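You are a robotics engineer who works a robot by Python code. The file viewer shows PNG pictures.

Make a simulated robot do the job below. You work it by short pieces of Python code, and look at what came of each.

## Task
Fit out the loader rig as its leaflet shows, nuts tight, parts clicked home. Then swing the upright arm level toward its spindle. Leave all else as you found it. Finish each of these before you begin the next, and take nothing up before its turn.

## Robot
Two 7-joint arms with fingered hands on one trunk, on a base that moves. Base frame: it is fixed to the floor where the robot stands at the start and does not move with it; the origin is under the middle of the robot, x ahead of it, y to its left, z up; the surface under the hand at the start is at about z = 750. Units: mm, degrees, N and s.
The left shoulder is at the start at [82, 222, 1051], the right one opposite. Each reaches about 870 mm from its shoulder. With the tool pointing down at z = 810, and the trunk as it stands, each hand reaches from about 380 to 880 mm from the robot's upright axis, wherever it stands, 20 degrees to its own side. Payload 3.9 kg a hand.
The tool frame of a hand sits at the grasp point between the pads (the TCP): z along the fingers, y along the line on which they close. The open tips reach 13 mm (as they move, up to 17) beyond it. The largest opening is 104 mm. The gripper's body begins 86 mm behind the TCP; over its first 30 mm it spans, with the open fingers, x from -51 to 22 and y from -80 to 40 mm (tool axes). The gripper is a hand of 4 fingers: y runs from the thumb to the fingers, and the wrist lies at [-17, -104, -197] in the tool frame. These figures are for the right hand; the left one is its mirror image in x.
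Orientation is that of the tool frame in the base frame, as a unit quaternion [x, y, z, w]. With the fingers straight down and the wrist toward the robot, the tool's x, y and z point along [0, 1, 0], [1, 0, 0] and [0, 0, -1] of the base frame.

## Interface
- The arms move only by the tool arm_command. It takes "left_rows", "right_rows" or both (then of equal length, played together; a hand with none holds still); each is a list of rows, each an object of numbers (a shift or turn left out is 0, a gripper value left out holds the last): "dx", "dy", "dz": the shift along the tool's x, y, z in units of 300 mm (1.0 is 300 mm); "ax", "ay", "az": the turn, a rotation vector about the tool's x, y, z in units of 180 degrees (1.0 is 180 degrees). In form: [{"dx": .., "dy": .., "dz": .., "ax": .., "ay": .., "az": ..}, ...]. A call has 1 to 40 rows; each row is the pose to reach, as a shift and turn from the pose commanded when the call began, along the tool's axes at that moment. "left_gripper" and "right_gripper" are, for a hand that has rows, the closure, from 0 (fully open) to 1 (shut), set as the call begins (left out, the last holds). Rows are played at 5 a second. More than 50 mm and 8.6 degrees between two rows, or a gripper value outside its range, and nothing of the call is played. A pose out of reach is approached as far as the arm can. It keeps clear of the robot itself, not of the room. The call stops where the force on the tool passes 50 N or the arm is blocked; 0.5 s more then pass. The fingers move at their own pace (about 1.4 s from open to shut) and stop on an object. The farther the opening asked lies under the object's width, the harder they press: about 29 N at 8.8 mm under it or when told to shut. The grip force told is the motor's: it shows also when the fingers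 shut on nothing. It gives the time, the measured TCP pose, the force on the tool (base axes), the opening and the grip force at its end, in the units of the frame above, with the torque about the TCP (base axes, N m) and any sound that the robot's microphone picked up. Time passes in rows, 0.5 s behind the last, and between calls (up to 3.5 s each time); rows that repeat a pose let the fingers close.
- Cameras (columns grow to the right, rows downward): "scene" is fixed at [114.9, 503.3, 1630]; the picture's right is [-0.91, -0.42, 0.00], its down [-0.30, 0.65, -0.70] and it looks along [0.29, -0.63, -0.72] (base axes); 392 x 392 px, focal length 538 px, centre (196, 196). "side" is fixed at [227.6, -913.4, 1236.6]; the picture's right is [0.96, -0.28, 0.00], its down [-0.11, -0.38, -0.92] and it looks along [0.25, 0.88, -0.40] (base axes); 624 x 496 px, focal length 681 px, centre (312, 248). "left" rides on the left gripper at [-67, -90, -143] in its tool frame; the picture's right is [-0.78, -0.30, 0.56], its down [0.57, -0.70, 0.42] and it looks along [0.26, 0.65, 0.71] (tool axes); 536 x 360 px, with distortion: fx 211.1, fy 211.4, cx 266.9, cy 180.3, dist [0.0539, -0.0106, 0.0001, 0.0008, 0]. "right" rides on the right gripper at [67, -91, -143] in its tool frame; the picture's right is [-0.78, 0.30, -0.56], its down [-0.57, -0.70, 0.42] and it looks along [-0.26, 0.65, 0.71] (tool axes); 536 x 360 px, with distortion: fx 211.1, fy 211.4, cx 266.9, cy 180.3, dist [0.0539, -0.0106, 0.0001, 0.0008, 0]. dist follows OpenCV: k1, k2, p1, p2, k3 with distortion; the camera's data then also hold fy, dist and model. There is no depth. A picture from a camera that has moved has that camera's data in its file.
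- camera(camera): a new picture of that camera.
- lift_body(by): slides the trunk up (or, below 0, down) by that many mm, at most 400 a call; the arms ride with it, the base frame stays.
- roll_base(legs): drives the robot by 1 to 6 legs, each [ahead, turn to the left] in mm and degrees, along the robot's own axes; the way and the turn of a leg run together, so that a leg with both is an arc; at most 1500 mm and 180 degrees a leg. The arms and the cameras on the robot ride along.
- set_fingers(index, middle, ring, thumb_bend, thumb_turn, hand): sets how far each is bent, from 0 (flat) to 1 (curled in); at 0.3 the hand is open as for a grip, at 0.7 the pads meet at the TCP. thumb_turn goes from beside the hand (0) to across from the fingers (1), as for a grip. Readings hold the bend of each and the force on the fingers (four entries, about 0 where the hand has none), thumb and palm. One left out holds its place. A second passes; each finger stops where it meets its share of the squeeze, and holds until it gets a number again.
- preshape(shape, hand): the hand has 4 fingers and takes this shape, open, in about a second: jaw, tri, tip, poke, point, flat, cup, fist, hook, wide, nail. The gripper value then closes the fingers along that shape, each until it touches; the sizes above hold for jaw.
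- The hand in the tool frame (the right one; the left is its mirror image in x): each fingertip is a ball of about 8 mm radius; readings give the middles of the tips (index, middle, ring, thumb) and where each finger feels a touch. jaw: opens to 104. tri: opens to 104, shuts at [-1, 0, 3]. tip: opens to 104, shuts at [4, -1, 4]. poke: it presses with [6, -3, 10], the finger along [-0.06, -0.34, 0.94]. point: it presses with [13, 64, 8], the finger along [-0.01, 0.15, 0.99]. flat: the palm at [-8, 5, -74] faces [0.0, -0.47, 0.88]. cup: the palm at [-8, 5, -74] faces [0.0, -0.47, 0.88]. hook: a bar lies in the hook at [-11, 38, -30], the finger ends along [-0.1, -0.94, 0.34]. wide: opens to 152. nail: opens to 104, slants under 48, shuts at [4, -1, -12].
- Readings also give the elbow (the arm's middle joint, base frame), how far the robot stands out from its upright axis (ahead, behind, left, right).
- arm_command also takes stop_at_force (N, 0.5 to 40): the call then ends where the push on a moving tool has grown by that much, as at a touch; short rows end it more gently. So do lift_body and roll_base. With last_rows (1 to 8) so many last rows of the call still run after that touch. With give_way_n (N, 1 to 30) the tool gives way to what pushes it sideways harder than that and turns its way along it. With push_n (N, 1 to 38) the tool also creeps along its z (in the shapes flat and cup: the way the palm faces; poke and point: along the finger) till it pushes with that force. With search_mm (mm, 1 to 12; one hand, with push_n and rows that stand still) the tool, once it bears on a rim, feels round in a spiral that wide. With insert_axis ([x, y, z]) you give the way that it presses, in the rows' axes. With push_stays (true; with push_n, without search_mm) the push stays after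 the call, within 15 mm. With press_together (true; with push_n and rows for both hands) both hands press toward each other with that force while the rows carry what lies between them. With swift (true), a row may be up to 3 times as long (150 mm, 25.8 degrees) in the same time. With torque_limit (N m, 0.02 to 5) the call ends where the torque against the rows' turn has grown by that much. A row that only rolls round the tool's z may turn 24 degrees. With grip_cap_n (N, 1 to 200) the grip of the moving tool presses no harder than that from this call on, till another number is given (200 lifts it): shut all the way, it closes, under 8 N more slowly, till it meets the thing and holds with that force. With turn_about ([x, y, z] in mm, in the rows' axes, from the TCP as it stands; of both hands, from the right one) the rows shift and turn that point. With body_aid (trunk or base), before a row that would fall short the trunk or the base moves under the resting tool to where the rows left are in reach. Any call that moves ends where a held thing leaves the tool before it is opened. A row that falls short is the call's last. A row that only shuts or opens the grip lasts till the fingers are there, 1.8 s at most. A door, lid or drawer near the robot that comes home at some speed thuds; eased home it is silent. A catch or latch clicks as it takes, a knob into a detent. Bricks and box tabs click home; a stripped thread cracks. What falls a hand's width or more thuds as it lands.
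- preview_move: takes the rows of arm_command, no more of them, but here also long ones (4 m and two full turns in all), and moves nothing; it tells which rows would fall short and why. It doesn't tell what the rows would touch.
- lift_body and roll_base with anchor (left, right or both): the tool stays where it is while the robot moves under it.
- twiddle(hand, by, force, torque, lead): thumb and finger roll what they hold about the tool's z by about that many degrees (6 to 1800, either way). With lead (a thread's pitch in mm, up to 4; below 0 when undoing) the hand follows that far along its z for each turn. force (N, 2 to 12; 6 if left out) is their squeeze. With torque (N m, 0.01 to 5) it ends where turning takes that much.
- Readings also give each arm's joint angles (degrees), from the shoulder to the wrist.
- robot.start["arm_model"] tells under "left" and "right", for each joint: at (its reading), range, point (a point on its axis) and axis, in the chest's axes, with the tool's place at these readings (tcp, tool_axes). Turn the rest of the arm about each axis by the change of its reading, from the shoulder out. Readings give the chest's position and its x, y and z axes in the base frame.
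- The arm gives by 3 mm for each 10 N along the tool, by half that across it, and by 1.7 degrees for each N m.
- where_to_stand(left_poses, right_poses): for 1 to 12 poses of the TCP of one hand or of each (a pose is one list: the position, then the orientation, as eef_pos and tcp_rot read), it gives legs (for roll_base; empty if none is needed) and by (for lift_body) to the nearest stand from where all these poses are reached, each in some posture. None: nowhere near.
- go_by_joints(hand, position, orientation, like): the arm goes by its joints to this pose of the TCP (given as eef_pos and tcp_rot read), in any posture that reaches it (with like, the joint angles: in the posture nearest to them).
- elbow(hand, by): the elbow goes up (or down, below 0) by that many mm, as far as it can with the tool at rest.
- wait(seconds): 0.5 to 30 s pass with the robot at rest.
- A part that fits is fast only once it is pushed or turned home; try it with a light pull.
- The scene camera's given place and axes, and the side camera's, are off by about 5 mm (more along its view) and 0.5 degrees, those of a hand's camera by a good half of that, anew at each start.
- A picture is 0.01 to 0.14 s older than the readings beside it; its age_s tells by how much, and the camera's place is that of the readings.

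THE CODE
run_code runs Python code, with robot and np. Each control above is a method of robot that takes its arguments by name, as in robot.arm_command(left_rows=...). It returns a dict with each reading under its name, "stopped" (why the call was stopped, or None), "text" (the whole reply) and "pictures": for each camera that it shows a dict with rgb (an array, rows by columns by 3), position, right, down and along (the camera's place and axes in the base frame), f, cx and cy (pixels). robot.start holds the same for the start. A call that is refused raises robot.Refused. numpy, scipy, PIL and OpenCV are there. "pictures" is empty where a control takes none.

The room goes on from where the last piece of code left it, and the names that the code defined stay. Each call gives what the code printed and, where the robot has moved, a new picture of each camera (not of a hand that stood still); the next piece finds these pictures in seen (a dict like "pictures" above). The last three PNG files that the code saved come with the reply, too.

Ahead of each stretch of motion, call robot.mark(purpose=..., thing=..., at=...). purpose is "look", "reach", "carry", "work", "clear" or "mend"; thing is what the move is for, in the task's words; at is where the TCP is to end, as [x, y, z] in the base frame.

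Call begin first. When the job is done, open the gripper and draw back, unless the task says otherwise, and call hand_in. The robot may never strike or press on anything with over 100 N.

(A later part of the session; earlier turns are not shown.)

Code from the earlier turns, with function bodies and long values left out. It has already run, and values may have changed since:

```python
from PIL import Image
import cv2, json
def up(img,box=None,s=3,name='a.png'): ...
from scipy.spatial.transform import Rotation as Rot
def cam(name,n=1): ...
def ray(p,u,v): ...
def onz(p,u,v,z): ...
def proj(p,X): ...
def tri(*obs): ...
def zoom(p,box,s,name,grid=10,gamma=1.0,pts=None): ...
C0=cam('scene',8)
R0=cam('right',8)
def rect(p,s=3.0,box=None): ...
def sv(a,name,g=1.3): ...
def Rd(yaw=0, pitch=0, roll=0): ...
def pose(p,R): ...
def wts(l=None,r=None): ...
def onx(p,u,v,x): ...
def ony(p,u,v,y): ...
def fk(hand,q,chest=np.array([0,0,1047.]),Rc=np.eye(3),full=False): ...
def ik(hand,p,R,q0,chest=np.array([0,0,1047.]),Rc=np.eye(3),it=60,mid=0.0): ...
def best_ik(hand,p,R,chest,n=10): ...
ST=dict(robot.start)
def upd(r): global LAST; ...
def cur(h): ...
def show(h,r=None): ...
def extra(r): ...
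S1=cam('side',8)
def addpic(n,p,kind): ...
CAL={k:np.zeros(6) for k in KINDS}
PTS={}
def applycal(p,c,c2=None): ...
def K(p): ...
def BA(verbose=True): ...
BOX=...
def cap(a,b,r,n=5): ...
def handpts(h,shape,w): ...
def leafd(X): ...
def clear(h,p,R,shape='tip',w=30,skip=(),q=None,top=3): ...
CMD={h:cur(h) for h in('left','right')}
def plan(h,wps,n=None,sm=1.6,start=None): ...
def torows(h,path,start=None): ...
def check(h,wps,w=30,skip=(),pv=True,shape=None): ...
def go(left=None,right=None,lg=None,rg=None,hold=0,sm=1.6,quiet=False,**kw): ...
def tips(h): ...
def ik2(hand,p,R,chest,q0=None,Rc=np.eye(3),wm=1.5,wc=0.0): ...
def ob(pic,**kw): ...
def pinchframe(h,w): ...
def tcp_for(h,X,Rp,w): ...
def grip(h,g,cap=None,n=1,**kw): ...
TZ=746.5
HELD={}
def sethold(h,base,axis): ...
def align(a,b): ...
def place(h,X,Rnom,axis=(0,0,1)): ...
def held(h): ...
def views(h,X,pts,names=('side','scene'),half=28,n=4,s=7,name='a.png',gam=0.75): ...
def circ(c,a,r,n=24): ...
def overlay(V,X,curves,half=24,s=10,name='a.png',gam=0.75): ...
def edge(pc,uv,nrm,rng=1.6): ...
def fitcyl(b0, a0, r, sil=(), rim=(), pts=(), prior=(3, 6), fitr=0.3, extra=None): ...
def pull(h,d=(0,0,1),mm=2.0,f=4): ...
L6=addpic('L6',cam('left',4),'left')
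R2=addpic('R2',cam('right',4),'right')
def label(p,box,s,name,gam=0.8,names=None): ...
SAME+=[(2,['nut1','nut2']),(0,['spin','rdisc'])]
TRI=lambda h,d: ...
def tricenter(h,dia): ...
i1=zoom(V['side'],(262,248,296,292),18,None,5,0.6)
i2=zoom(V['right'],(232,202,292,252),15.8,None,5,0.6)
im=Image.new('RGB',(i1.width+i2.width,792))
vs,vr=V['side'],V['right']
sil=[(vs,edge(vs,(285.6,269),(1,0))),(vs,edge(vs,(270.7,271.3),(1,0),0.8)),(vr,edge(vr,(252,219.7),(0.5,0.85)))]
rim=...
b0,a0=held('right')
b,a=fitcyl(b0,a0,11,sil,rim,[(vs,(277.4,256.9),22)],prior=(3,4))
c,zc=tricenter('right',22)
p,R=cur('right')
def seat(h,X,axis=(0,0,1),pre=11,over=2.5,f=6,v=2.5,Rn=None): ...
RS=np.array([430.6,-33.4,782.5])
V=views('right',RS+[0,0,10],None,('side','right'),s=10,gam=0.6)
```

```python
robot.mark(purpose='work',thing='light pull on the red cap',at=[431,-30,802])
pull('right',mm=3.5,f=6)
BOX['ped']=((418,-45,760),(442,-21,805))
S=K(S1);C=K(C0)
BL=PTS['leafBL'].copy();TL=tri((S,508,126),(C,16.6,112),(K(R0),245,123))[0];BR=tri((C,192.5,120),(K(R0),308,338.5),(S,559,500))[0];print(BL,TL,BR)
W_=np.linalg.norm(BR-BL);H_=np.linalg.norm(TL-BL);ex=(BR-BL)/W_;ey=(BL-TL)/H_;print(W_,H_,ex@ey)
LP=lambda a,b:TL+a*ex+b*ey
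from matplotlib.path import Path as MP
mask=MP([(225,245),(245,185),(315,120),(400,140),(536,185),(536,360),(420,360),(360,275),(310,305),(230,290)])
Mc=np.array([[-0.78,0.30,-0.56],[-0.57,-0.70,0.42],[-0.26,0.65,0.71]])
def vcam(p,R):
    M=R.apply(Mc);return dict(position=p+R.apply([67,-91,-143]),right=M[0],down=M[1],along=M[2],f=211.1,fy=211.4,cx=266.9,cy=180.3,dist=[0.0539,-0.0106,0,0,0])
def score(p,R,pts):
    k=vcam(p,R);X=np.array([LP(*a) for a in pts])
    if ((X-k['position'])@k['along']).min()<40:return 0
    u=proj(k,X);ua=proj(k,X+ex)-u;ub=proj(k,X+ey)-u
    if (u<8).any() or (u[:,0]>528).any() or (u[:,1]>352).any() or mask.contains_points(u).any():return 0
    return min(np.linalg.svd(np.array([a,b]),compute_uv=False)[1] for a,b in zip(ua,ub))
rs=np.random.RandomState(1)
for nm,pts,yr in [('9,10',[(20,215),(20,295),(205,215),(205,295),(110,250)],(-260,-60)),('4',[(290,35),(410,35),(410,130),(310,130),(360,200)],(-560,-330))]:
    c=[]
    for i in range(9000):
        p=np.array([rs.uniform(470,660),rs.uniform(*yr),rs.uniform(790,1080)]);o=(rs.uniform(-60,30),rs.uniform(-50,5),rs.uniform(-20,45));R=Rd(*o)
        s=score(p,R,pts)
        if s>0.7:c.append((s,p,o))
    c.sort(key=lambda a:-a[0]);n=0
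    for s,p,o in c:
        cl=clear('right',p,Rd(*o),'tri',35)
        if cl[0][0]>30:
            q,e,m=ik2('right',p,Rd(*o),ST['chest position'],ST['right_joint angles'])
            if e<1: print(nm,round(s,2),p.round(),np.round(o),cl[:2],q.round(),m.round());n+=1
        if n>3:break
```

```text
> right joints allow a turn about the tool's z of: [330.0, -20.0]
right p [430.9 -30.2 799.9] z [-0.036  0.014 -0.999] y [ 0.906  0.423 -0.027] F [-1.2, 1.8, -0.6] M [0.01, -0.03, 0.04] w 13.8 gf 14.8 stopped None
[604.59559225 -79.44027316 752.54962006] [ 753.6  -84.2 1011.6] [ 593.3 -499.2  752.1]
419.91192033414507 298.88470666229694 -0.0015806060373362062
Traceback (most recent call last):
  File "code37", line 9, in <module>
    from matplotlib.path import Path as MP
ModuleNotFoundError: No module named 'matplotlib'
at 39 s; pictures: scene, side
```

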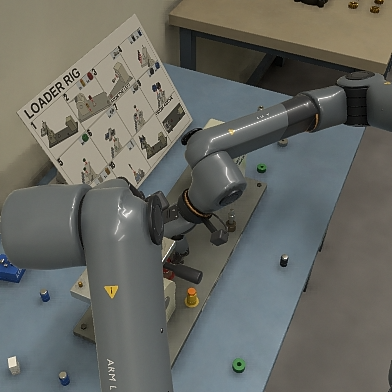

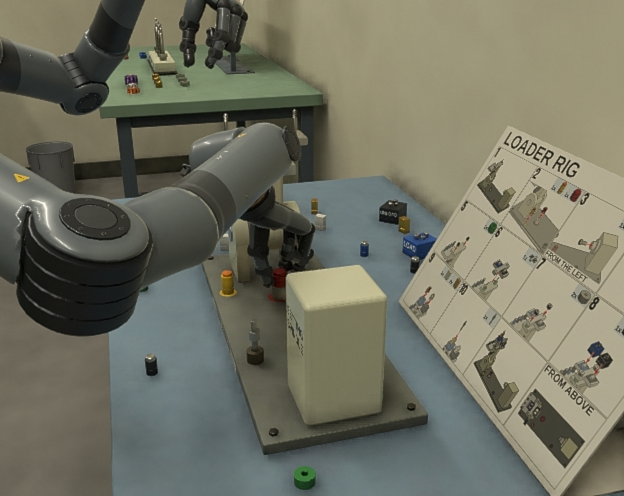

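```python
pull('right',mm=3,f=4)
mk=np.zeros((360,536),np.uint8);cv2.fillPoly(mk,[np.array([(225,245),(245,185),(315,120),(400,140),(536,185),(536,360),(420,360),(360,275),(310,305),(230,290)])],1)
Mc=np.array([[-0.78,0.30,-0.56],[-0.57,-0.70,0.42],[-0.26,0.65,0.71]])
def vcam(p,R):
    M=R.apply(Mc);return dict(position=p+R.apply([67,-91,-143]),right=M[0],down=M[1],along=M[2],f=211.1,fy=211.4,cx=266.9,cy=180.3,dist=[0.0539,-0.0106,0,0,0])
def score(p,R,pts):
    k=vcam(p,R);X=np.array([LP(*a) for a in pts])
    if ((X-k['position'])@k['along']).min()<40:return 0
    u=proj(k,X)
    if (u<8).any() or (u[:,0]>528).any() or (u[:,1]>352).any() or mk[u[:,1].astype(int),u[:,0].astype(int)].any():return 0
    ua=proj(k,X+ex)-u;ub=proj(k,X+ey)-u
    return min(np.linalg.svd(np.array([a,b]),compute_uv=False)[1] for a,b in zip(ua,ub))
rs=np.random.RandomState(1)
for nm,pts,yr in [('9,10',[(20,215),(20,295),(205,215),(205,295),(110,250)],(-260,-60)),('4',[(290,35),(410,35),(410,130),(310,130),(360,200)],(-560,-330))]:
    c=[]
    for i in range(15000):
        p=np.array([rs.uniform(470,660),rs.uniform(*yr),rs.uniform(790,1080)]);o=(rs.uniform(-60,30),rs.uniform(-50,5),rs.uniform(-45,45));R=Rd(*o)
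        s=score(p,R,pts)
        if s>0.6:c.append((s,p,o))
    c.sort(key=lambda a:-a[0]);n=0
    for s,p,o in c:
        cl=clear('right',p,Rd(*o),'tri',35)
        if cl[0][0]>30:
            q,e,m=ik2('right',p,Rd(*o),ST['chest position'],ST['right_joint angles'])
            if e<1: print(nm,round(s,2),p.round(),np.round(o),cl[:2],q.round(),m.round());n+=1
        if n>3:break
```

```text
> right joints allow a turn about the tool's z of: [330.0, -20.0]
  > stopped in row 4 (right hand): the force on the tool changed by as much as was asked; the commanded pose now lies on the row's line, as far along as the tool got
right p [430.8 -30.3 800. ] z [-0.036  0.014 -0.999] y [ 0.906  0.423 -0.027] F [-0.1, 2.1, -0.9] M [0.0, -0.02, 0.0] w 13.7 gf 15.1 stopped stopped in row 4 (right hand): the force on the tool changed by as much as was asked; the commanded pose now lies on the row's line, as far along as the tool got
9,10 0.84 [ 595. -255.  932.] [ 27. -25. -27.] [(56.0, 'head', [1, -38, -60]), (71.5, 'leaf', [7, 26, 4])] [  53.   75.  -51.  100. -146.   38. -148.] 18.0
9,10 0.81 [ 637. -253.  938.] [ 25.   1. -39.] [(31.6, 'leaf', [7, 26, 4]), (112.8, 'head', [67, -91, -143])] [  79.   60.  -73.   77. -129.   57. -172.] 0.0
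9,10 0.78 [ 591. -234.  988.] [ 24. -26. -19.] [(96.8, 'head', [0, -36, -45]), (102.5, 'leaf', [-11, 26, 4])] [  57.   77.  -49.  100. -130.   39. -153.] 19.0
9,10 0.78 [ 609. -186.  962.] [ 29. -18. -37.] [(72.2, 'leaf', [7, 26, 4]), (110.5, 'head', [0, -36, -45])] [  68.   64.  -60.   98. -148.   56. -152.] 16.0
4 0.92 [ 590. -533.  913.] [-34. -14.  22.] [(71.4, 'leaf', [7, 26, 4]), (148.6, 'table', [0, -26, 2])] [  30.   77.  -27.   64. -101.   33. -152.] 20.0
4 0.9 [ 622. -517.  922.] [-39. -10.  41.] [(45.9, 'leaf', [7, 26, 4]), (158.7, 'table', [-38, 8, -22])] [  28.   62.   -9.   55.  -95.   35. -161.] 11.0
4 0.9 [ 634. -523.  955.] [-37. -22.  25.] [(55.0, 'leaf', [7, 26, 4]), (165.8, 'head', [67, -91, -143])] [  40.   76.  -33.   62. -109.   28. -142.] 30.0
4 0.89 [ 607. -522.  912.] [-38. -19.  36.] [(56.4, 'leaf', [7, 26, 4]), (143.8, 'head', [67, -91, -143])] [  21.   67.  -12.   63.  -97.   24. -160.] 12.0
at 40 s; pictures: scene, side
```

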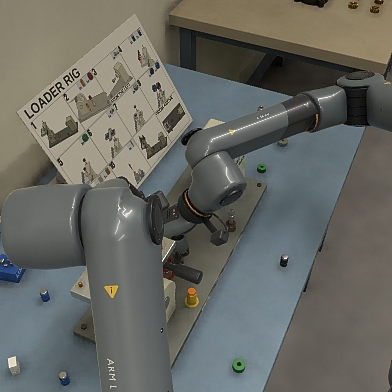

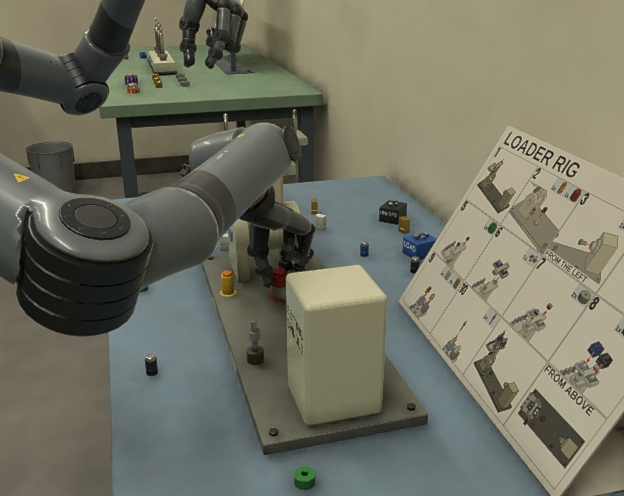

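```python
C3=dict(cam('scene',16),kind='scene')
def rect(p,s,box):
    xs=np.arange(box[0],box[2],1/s);ys=np.arange(box[1],box[3],1/s)
    X=TL+xs[None,:,None]*ex+ys[:,None,None]*ey
    uv=proj(K(p),X.reshape(-1,3)).reshape(len(ys),len(xs),2).astype(np.float32)
    return cv2.remap(p['f32'].astype(np.float32),uv[...,0],uv[...,1],cv2.INTER_CUBIC)
sv(rect(C3,5,(200,20,420,210)),'a.png',1.5)
from scipy.optimize import minimize
def search(pts,yr,seed=0):
    rs=np.random.RandomState(seed);c=[]
    def val(x):
        p=x[:3];R=Rd(*x[3:]);s=score(p,R,pts)
        if s==0 or not(-75<x[3]<40 and -50<x[4]<10 and abs(x[5])<50):return 0
        return s if clear('right',p,R,'tri',35)[0][0]>30 else 0
    for i in range(5000):
        x=np.array([rs.uniform(520,700),rs.uniform(*yr),rs.uniform(790,1050),rs.uniform(-75,40),rs.uniform(-50,10),rs.uniform(-45,45)]);c.append((val(x),x))
    c.sort(key=lambda a:-a[0])
    for s,x in c[:4]:
        for i in range(700):
            y=x+rs.randn(6)*[8,8,8,3,3,3];t=val(y)
            if t>s:s,x=t,y
        q,e,m=ik2('right',x[:3],Rd(*x[3:]),ST['chest position'],ST['right_joint angles']);print(round(s,2),x.round(),q.round(),round(e),m.round())
search([(335,35),(405,35),(335,120),(380,120)],(-620,-400))
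```

```text
2.05 [ 753. -536.  879.  -13.  -16.   37.] [  53.   54.  -38.   30.  -89.   24. -172.] 112 0.0
1.95 [ 749. -543.  894.  -20.  -15.   37.] [  54.   54.  -36.   27.  -89.   25. -172.] 92 0.0
2.06 [ 738. -537.  854.  -15.  -16.   38.] [  50.   54.  -37.   31.  -89.   23. -172.] 106 0.0
1.59 [ 680. -557.  900.  -37.  -17.   20.] [  52.   58.  -31.   30. -106.   30. -167.] 0 5.0
at 40 s; pictures: a.png
```

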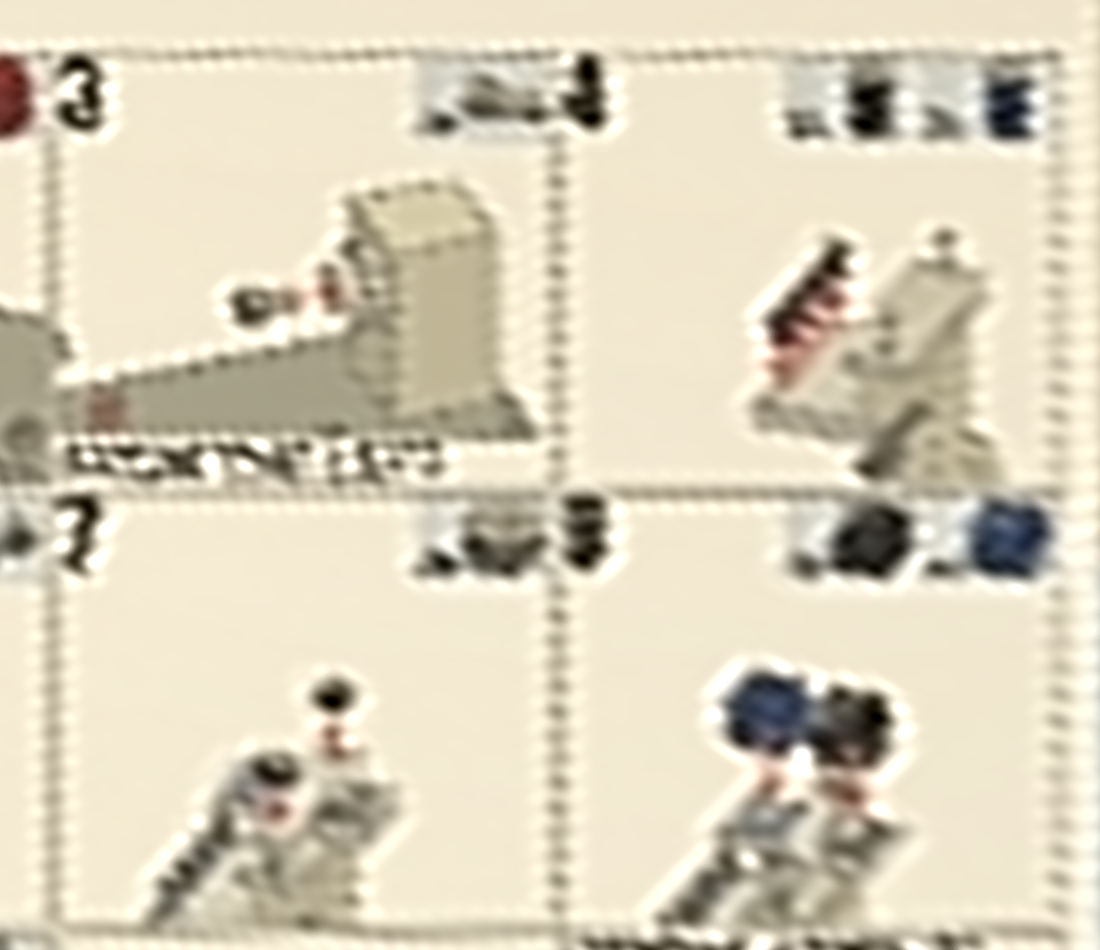

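```python
robot.mark(purpose='clear',thing='red cap',at=[430,-50,880])
grip('right',0.66)
p,R=CMD['right']
RL=Rd(-37,-17,20);PL=np.array([665,-550,905.])
wr=[(p+[0,-2,45],R,25),((440,-110,960),Rd(15)),((520,-330,975),Rd(-10,-8,8)),((610,-520,935),RL),(PL,RL,30)]
print(score(PL,RL,[(335,35),(405,35),(335,120),(380,120)]))
check('right',wr,w=36,skip=('ped',))
```

```text
right p [430.2 -30.4 798.7] z [-0.036  0.014 -0.999] y [ 0.906  0.421 -0.027] F [0.1, 1.2, 0.2] M [0.0, 0.01, -0.01] w 35.0 gf 0.1 stopped None
   tips [[9.2, 26.0, 3.9], [-10.7, 25.1, 3.9], [-29.8, -7.2, -55.1], [0.4, -27.7, 2.0]] ff [0.0, 0.0, 0.0, 0.0, 0.1, 0.0]
  > right joints allow a turn about the tool's z of: [330.0, -20.0]
1.4066395303907127
right 20 rows; q end [  59.   69.  -65.   40.  -84.   23. -158.] err 0.0 min margin 14 [(21.6, 'brF', 0, [13, 40, -42]), (29.2, 'plate', 0, [-11, 26, 4]), (31.6, 'arm', 0, [13, 40, -42]), (35.6, 'leaf', 19, [0, -26, 2])]
every row is in reach
right fingertips at the last pose, as now bent (base frame): [[691.0, -558.0, 912.0], [681.0, -573.0, 905.0], [622.0, -577.0, 942.0], [646.0, -535.0, 894.0]]
at 41 s; pictures: scene, right, side
```

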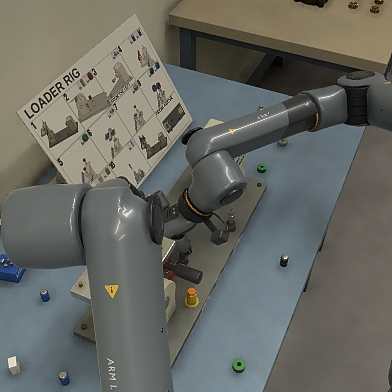

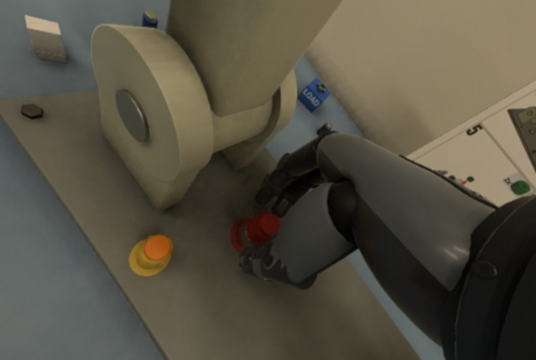

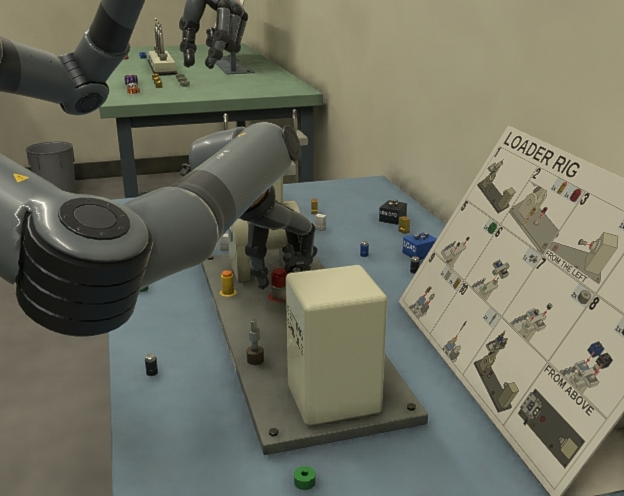

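```python
robot.mark(purpose='look',thing='leaflet, panel 4',at=[665,-550,905])
go(right=wr,hold=1)
R3=addpic('R3',cam('right',12),'right')
sv(rect(R3,6,(200,10,425,300)),'a.png',1.35)
sv(rect(R3,14,(320,30,420,130)),'b.png',1.35)
```

```text
right p [ 664.1 -551.5  903.6] z [ 0.425  0.107 -0.899] y [ 0.766 -0.572  0.293] F [0.3, -0.3, -0.3] M [0.01, 0.03, -0.05] w 35.1 gf 0.2 stopped None
   err [-0.9 -1.5 -1.4] [-0.11  0.02  0.19] q [47.6, 62.7, -31.2, 40.1, -108.1, 31.8, -160.2]
  > right joints allow a turn about the tool's z of: [60.0, 0.0]
at 46 s; pictures: scene, right, side, a.png, b.png
```

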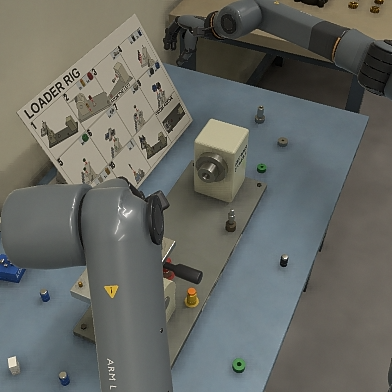

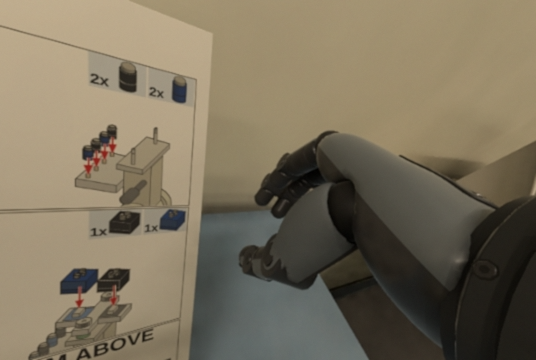

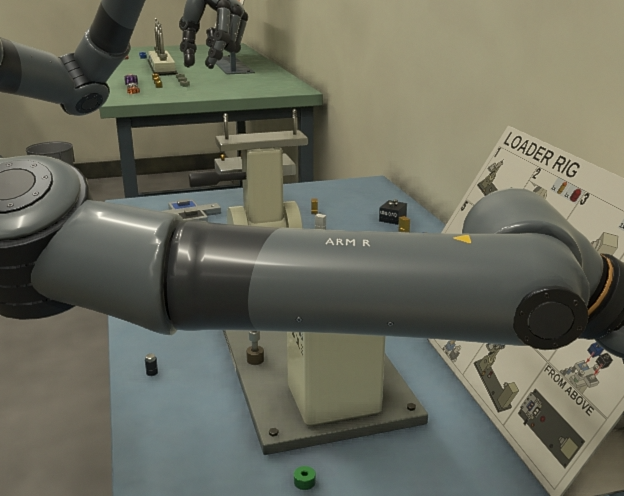

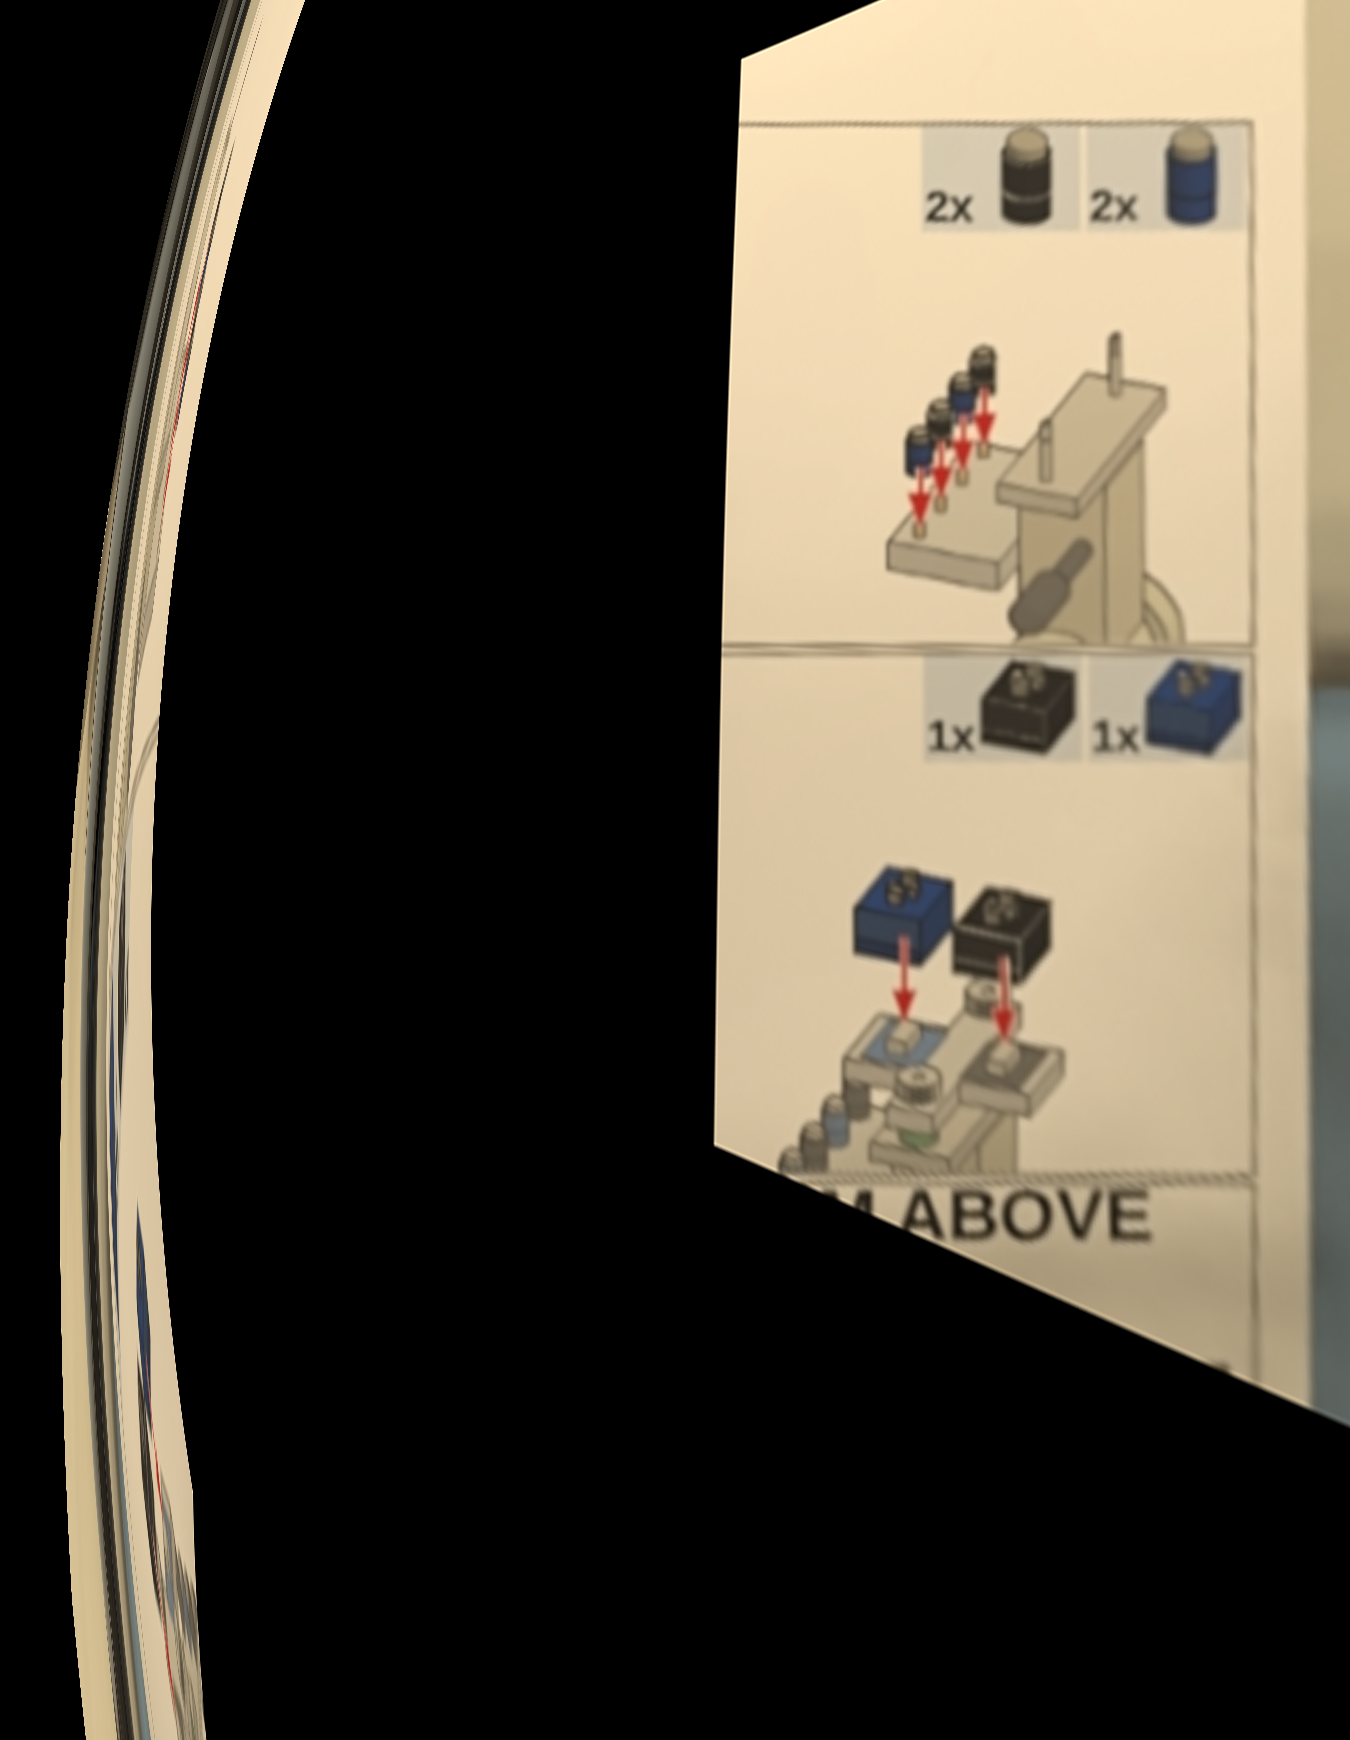

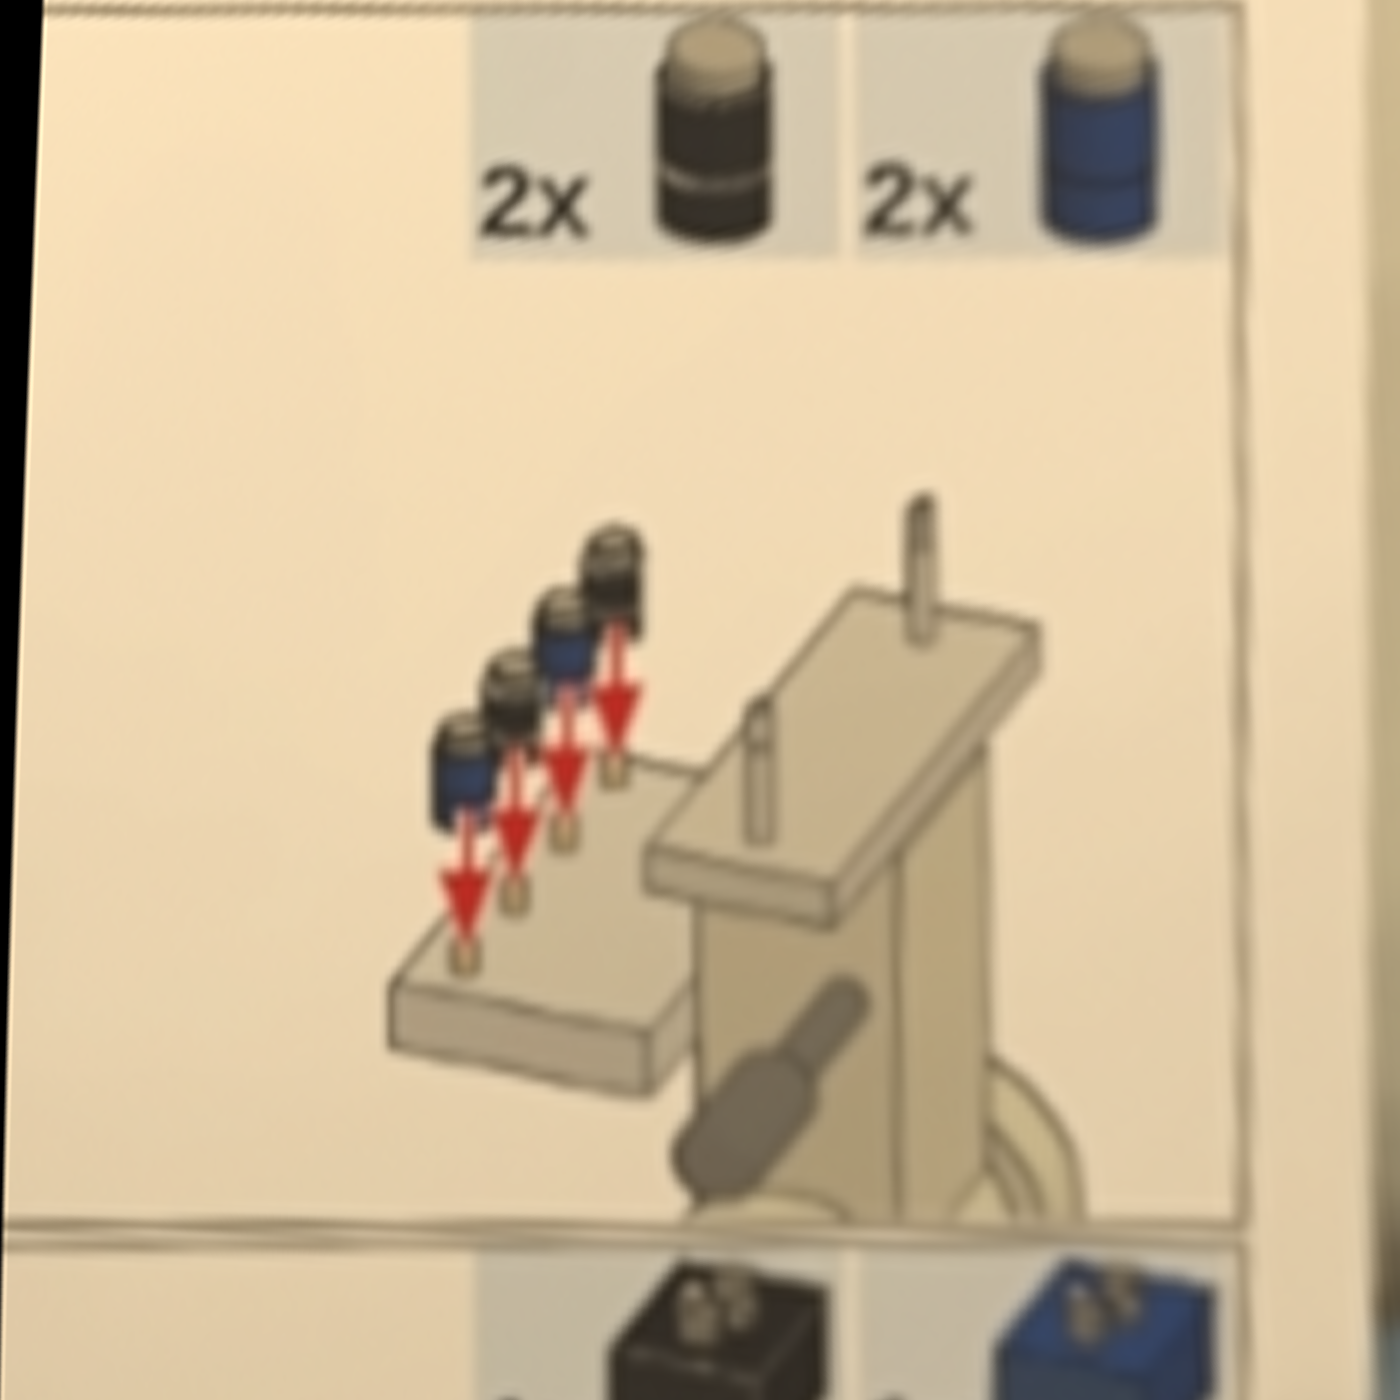

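```python
COL=onz(C,259.3,120.3,TZ+0);print(COL,onx(C,260.3,106.7,COL[0]),tri((C,260.3,106.7),(K(L6),332,95.3)))
ch=ST['chest position']
for X in[(330,-200,1020),(380,-230,1010),(400,-180,1000)]:
    for ro in(90,75):
        q,e,m=ik2('right',np.array(X)+[0,-35,0],Rd(0,0,ro),ch,ST['right_joint angles']);print('R',X,ro,q.round(),round(e),m.round())
for X in[(380,-230,1010),(430,-216,862)]:
  for ph in(0,-25,-45):
    for rho in(45,30):
        p,R=tcp_for('left',X,Rot.from_euler('y',ph,degrees=True)*Rd(0,0,-(90-rho)),24)
        q,e,m=ik2('left',p,R,ch,ST['left_joint angles']);print('L',X,ph,rho,q.round(),round(e),m.round(),clear('left',p,R,'tip',26,('nose',),q,2))
wr=[((600,-560,900),Rd(-28,-10,12)),((470,-572,880),Rd(-10)),((COL[0],COL[1],835),Rd(-10),25)]
check('right',wr,w=36,pv=False)
```

```text
[ 436.55825791 -577.0320199   746.5       ] [ 436.6 -572.7  793. ] (array([ 437.4, -576.3,  790.1]), [0.3, 0.3])
R (330, -200, 1020) 90 [ -16.   28.   21.  115.  -65.   64. -161.] 0 11.0
R (330, -200, 1020) 75 [ -15.   38.   24.  117.  -71.   65. -158.] 0 14.0
R (380, -230, 1010) 90 [  -7.   32.   20.  102.  -63.   66. -164.] 0 8.0
R (380, -230, 1010) 75 [  -7.   42.   21.  105.  -69.   66. -163.] 0 9.0
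R (400, -180, 1000) 90 [  -5.   32.   12.  104.  -65.   58. -165.] 0 7.0
R (400, -180, 1000) 75 [  -4.   43.   12.  107.  -71.   57. -161.] 0 11.0
L (380, -230, 1010) 0 45 [ 52.   6. -53. 112.  15. -89. 110.] 0 26.0 [(62.3, 'handle', [999, 999, 999]), (81.3, 'top', [999, 999, 999])]
L (380, -230, 1010) 0 30 [ 36.   2. -50. 115.   5. -76. 107.] 0 25.0 [(66.8, 'handle', [999, 999, 999]), (80.9, 'table', [999, 999, 999])]
L (380, -230, 1010) -25 45 [ 40.   5. -61. 113. -17. -75. 103.] 0 28.0 [(75.5, 'handle', [999, 999, 999]), (84.2, 'head', [0, -21, 2])]
L (380, -230, 1010) -25 30 [ 20.  -2. -54. 113. -21. -53.  92.] 0 21.0 [(79.0, 'table', [999, 999, 999]), (83.4, 'handle', [999, 999, 999])]
L (380, -230, 1010) -45 45 [ 37.   9. -67. 108. -41. -62. 109.] 0 32.0 [(77.8, 'head', [0, -21, 2]), (80.5, 'table', [999, 999, 999])]
L (380, -230, 1010) -45 30 [ -9. -23. -52. 109. -21. -24.  45.] 0 0.0 [(77.6, 'head', [0, -21, 2]), (89.1, 'handle', [999, 999, 999])]
L (430, -216, 862) 0 45 [ 32.   3. -53.  98.   2. -67.  97.] 0 26.0 [(12.9, 'handle', [999, 999, 999]), (17.8, 'flange', [0, -21, 2])]
L (430, -216, 862) 0 30 [ 17.  -4. -45.  99.   0. -52.  89.] 0 19.0 [(9.3, 'handle', [999, 999, 999]), (17.9, 'flange', [0, -21, 2])]
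L (430, -216, 862) -25 45 [ 18.   1. -56.  95. -32. -46.  98.] 0 24.0 [(17.8, 'flange', [0, -21, 2]), (31.8, 'head', [0, -21, 2])]
L (430, -216, 862) -25 30 [ -5. -22. -39.  96.  -7. -26.  47.] 0 1.0 [(17.9, 'flange', [0, -21, 2]), (31.9, 'head', [0, -21, 2])]
L (430, -216, 862) -45 45 [ 34.  14. -71.  87. -60. -47. 138.] 0 34.0 [(17.8, 'flange', [0, -21, 2]), (23.6, 'shaft', [0, -34, -45])]
L (430, -216, 862) -45 30 [ -8. -23. -35.  97.  34. -13.  -7.] 0 0.0 [(17.9, 'flange', [0, -21, 2]), (20.2, 'shaft', [0, -34, -45])]
right 9 rows; q end [   5.   96.  -24.   80.  -89.   35. -172.] err 23.4 min margin 0 [(45.3, 'leaf', 0, [0, -26, 2]), (75.5, 'table', 8, [7, 26, 4]), (146.9, 'head', 8, [67, -91, -143])]
at 46 s; pictures: none, as the robot has not moved
```

```python
wr=[((580,-565,895),Rd(-38,-10,12)),((460,-576,865),Rd(-40)),((437,-576.5,835),Rd(-40),25)]
check('right',wr,w=36,pv=False)
robot.mark(purpose='reach',thing='collet (step 3)',at=[437,-576,786])
go(right=wr,hold=1)
R4=addpic('R4',cam('right',6),'right')
label(R4,(0,60,330,360),4,'a.png')
zoom(R4,(215,195,285,265),14,'b.png',5,0.7)
```

```text
right 8 rows; q end [  35.  100.  -55.   83. -104.   42. -131.] err 0.0 min margin 17 [(46.2, 'leaf', 0, [0, -26, 2]), (75.5, 'table', 7, [7, 26, 4]), (118.8, 'head', 7, [67, -91, -143])]
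right p [ 436.4 -575.3  835.4] z [ 0.003 -0.001 -1.   ] y [ 0.765 -0.644  0.003] F [-0.4, 0.4, -0.8] M [0.0, 0.01, 0.04] w 35.1 gf 0.1 stopped None
   err [-0.6  1.2  0.4] [-0.06 -0.15 -0.1 ] q [17.4, 96.1, -33.0, 82.0, -108.1, 46.0, -132.7]
  > right joints allow a turn about the tool's z of: [120.0, -20.0]
at 48 s; pictures: scene, right, side, a.png, b.png
```

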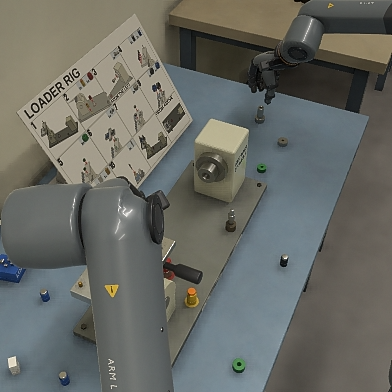

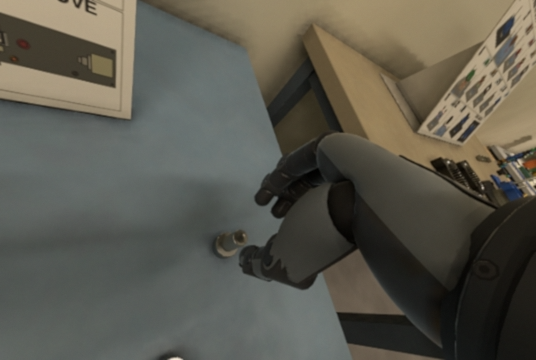

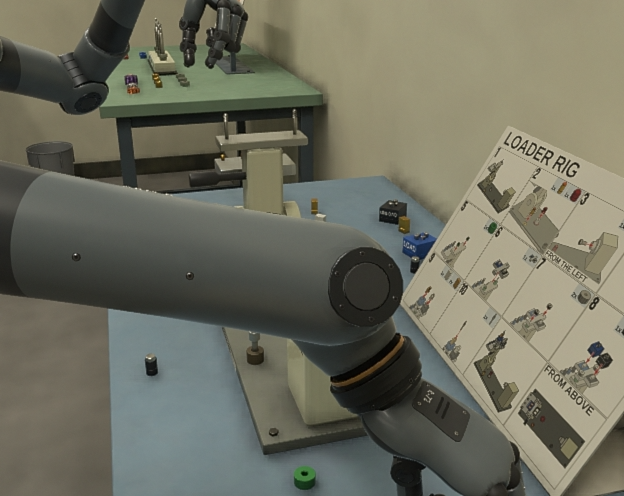

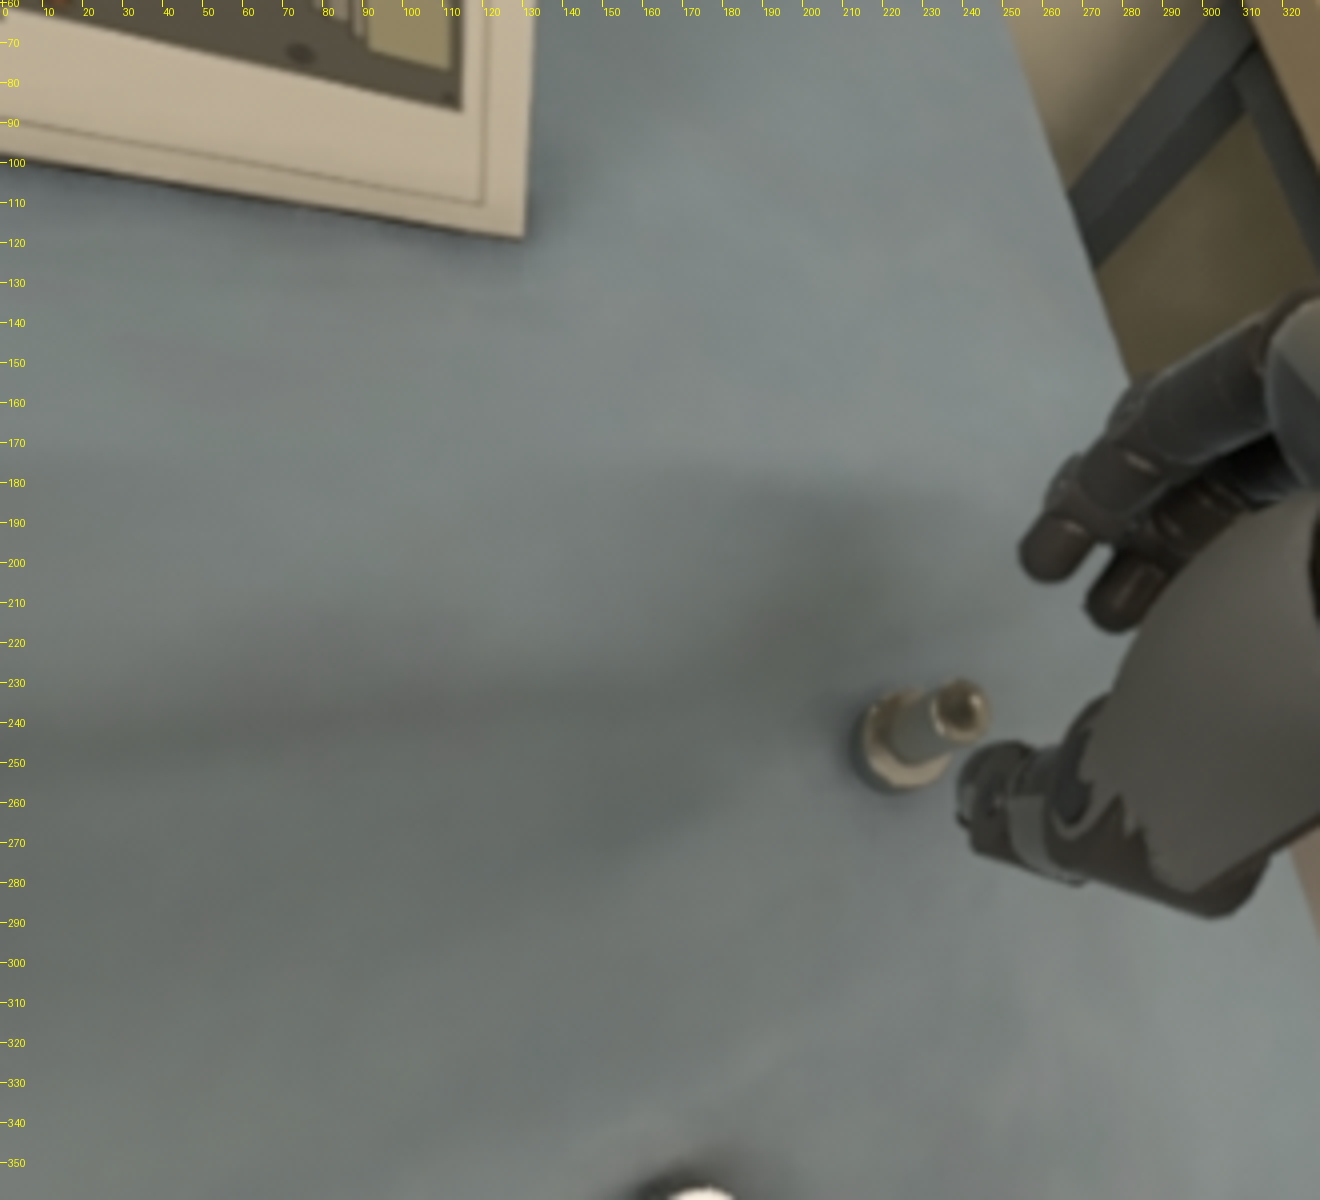

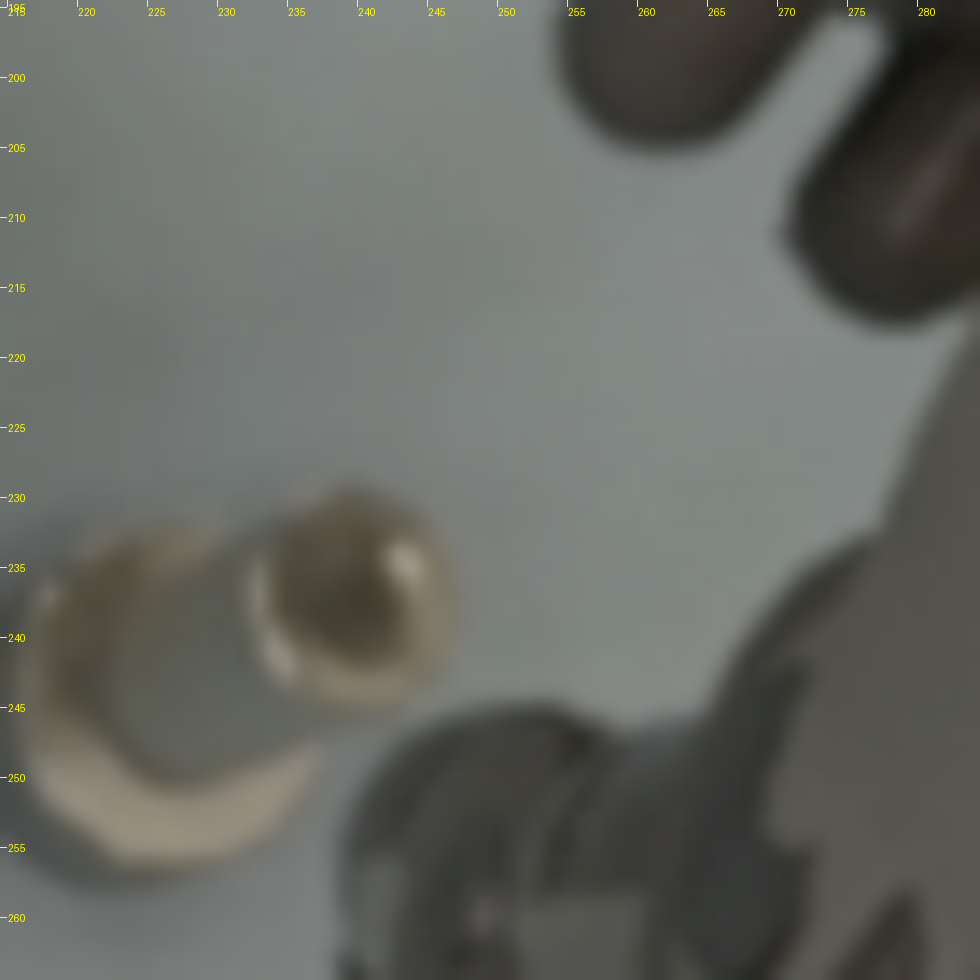

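```python
ob('R4',colT=(239.7,237.3),colS=(226.6,244.2),leafBR=(130.3,118.5));ob('C',colT=(260.3,106.8),colS=(259.4,117.3),leafBR=(192.5,120));ob('L6',colT=(332,95.3),leafBR=(288.3,113.3));ob('R0',leafBR=(308,338.5))
SAME+=[(0,['colT','colS']),(1,['colT','colS']),(2,['leafBL','leafBR'])]
s=BA(False);print(PTS['colT'],PTS['colS'],PTS['leafBR'],CAL['right'].round(2))
c0=np.r_[PTS['colT'][:2],TZ];up_=np.array([0,0,1.])
V={'right':R4,'scene':C0}
overlay(V,c0+[0,0,22],[circ(c0,up_,13),circ(c0+12*up_,up_,13),circ(c0+12*up_,up_,8),circ(c0+43*up_,up_,8)],half=16,s=22)
```

```text
[ 437.02088773 -575.92845633  789.85168095] [ 436.94141353 -576.06045772  758.10688847] [ 591.79142656 -498.89318857  752.39083915] [ 0.79 -0.93  3.24 -0.16 -0.14 -0.  ]
at 48 s; pictures: a.png
```

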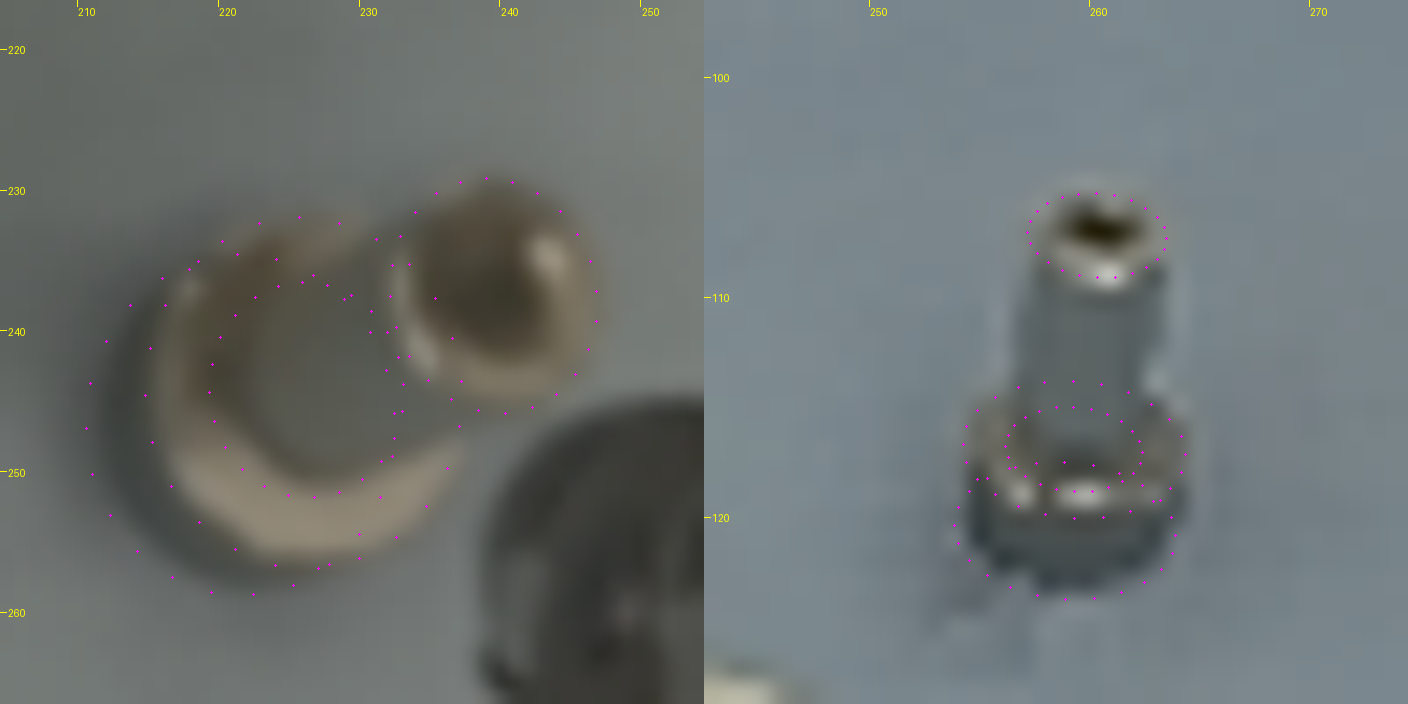

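```python
R=CMD['right'][1];p=c0+[0,0,33]-R.apply([-1.7,0.3,3.6])
go(right=[(p,R,14)])
grip('right',1.0,15)
sethold('right',c0,[0,0,1]);print(HELD['right'])
HO=np.array([370,-215,1030.])   # centre of the head's face at the hand-over
RH=Rd(0,0,90)
pH,RH=place('right',HO,RH,(0,-1,0));print(pH)
wr=[(p+[0,0,40],R,25),((410,-520,930),Rd(-30,0,25)),((380,-380,1030),Rd(-10,0,65)),(pH,RH)]
check('right',wr,w=10)
RPc=Rot.from_euler('y',-25,degrees=True)*Rd(0,0,-50)
pL,RL_=tcp_for('left',HO+[0,-4,0],RPc,23)
wl=[((365,0,1100),Rd(-35,-8,-35)),(pL+[-5,55,15],RL_)]
check('left',wl,w=42)
```

```text
right p [ 438.8 -574.5  783.1] z [ 0.  0. -1.] y [ 0.765 -0.644  0.   ] F [0.5, -0.3, -0.3] M [0.0, 0.01, -0.02] w 35.1 gf 0.1 stopped None
   err [ 0.9 -0.1 -0. ] [ 0.02  0.06 -0.06] q [17.8, 89.7, -35.5, 78.8, -114.4, 43.5, -130.6]
  > right joints allow a turn about the tool's z of: [110.0, -20.0]
right p [ 439.2 -574.6  783.3] z [ 0.003 -0.001 -1.   ] y [ 0.765 -0.644  0.003] F [1.2, -0.7, -0.3] M [-0.03, 0.02, 0.01] w 6.7 gf 8.5 stopped None
   tips [[6.7, 8.7, 4.2], [-10.8, 11.0, 4.2], [-29.9, -6.9, -53.9], [-0.3, -16.6, 3.1]] ff [1.1, 0.4, 0.1, 0.1, 0.9, 0.0]
  > right joints allow a turn about the tool's z of: [110.0, -20.0]
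{'b': array([-2.45541737, -0.90899335, 36.79535274]), 'a': array([ 0.00096929,  0.00265605, -0.999996  ])}
[ 370.81125676 -251.8        1032.41974977]
right 17 rows; q end [ 128.  142. -147.  125.  -27.   35. -172.] err 73.6 min margin 0 [(30.8, 'table', 0, [-11, 13, 4]), (65.4, 'head', 16, [-30, 12, -95]), (94.4, 'flange', 16, [-38, 8, -22]), (112.6, 'nose', 16, [-38, 20, -30])]
every row is in reach
right fingertips at the last pose, as now bent (base frame): [[380.0, -249.0, 1040.0], [382.0, -249.0, 1022.0], [364.0, -306.0, 1003.0], [354.0, -250.0, 1033.0]]
left 11 rows; q end [ 36.  15. -57. 128. -11. -75. 101.] err 0.0 min margin 5 [(64.4, 'studN', 0, [-7, 29, 4]), (87.8, 'table', 10, [999, 999, 999]), (98.1, 'top', 4, [38, 8, -22]), (98.3, 'studF', 2, [38, 31, -38])]
every row is in reach
left fingertips at the last pose, as now bent (base frame): [[387.0, -164.0, 1056.0], [348.0, -117.0, 1061.0], [346.0, -99.0, 1050.0], [342.0, -164.0, 1035.0]]
at 51 s; pictures: scene, right, side
```

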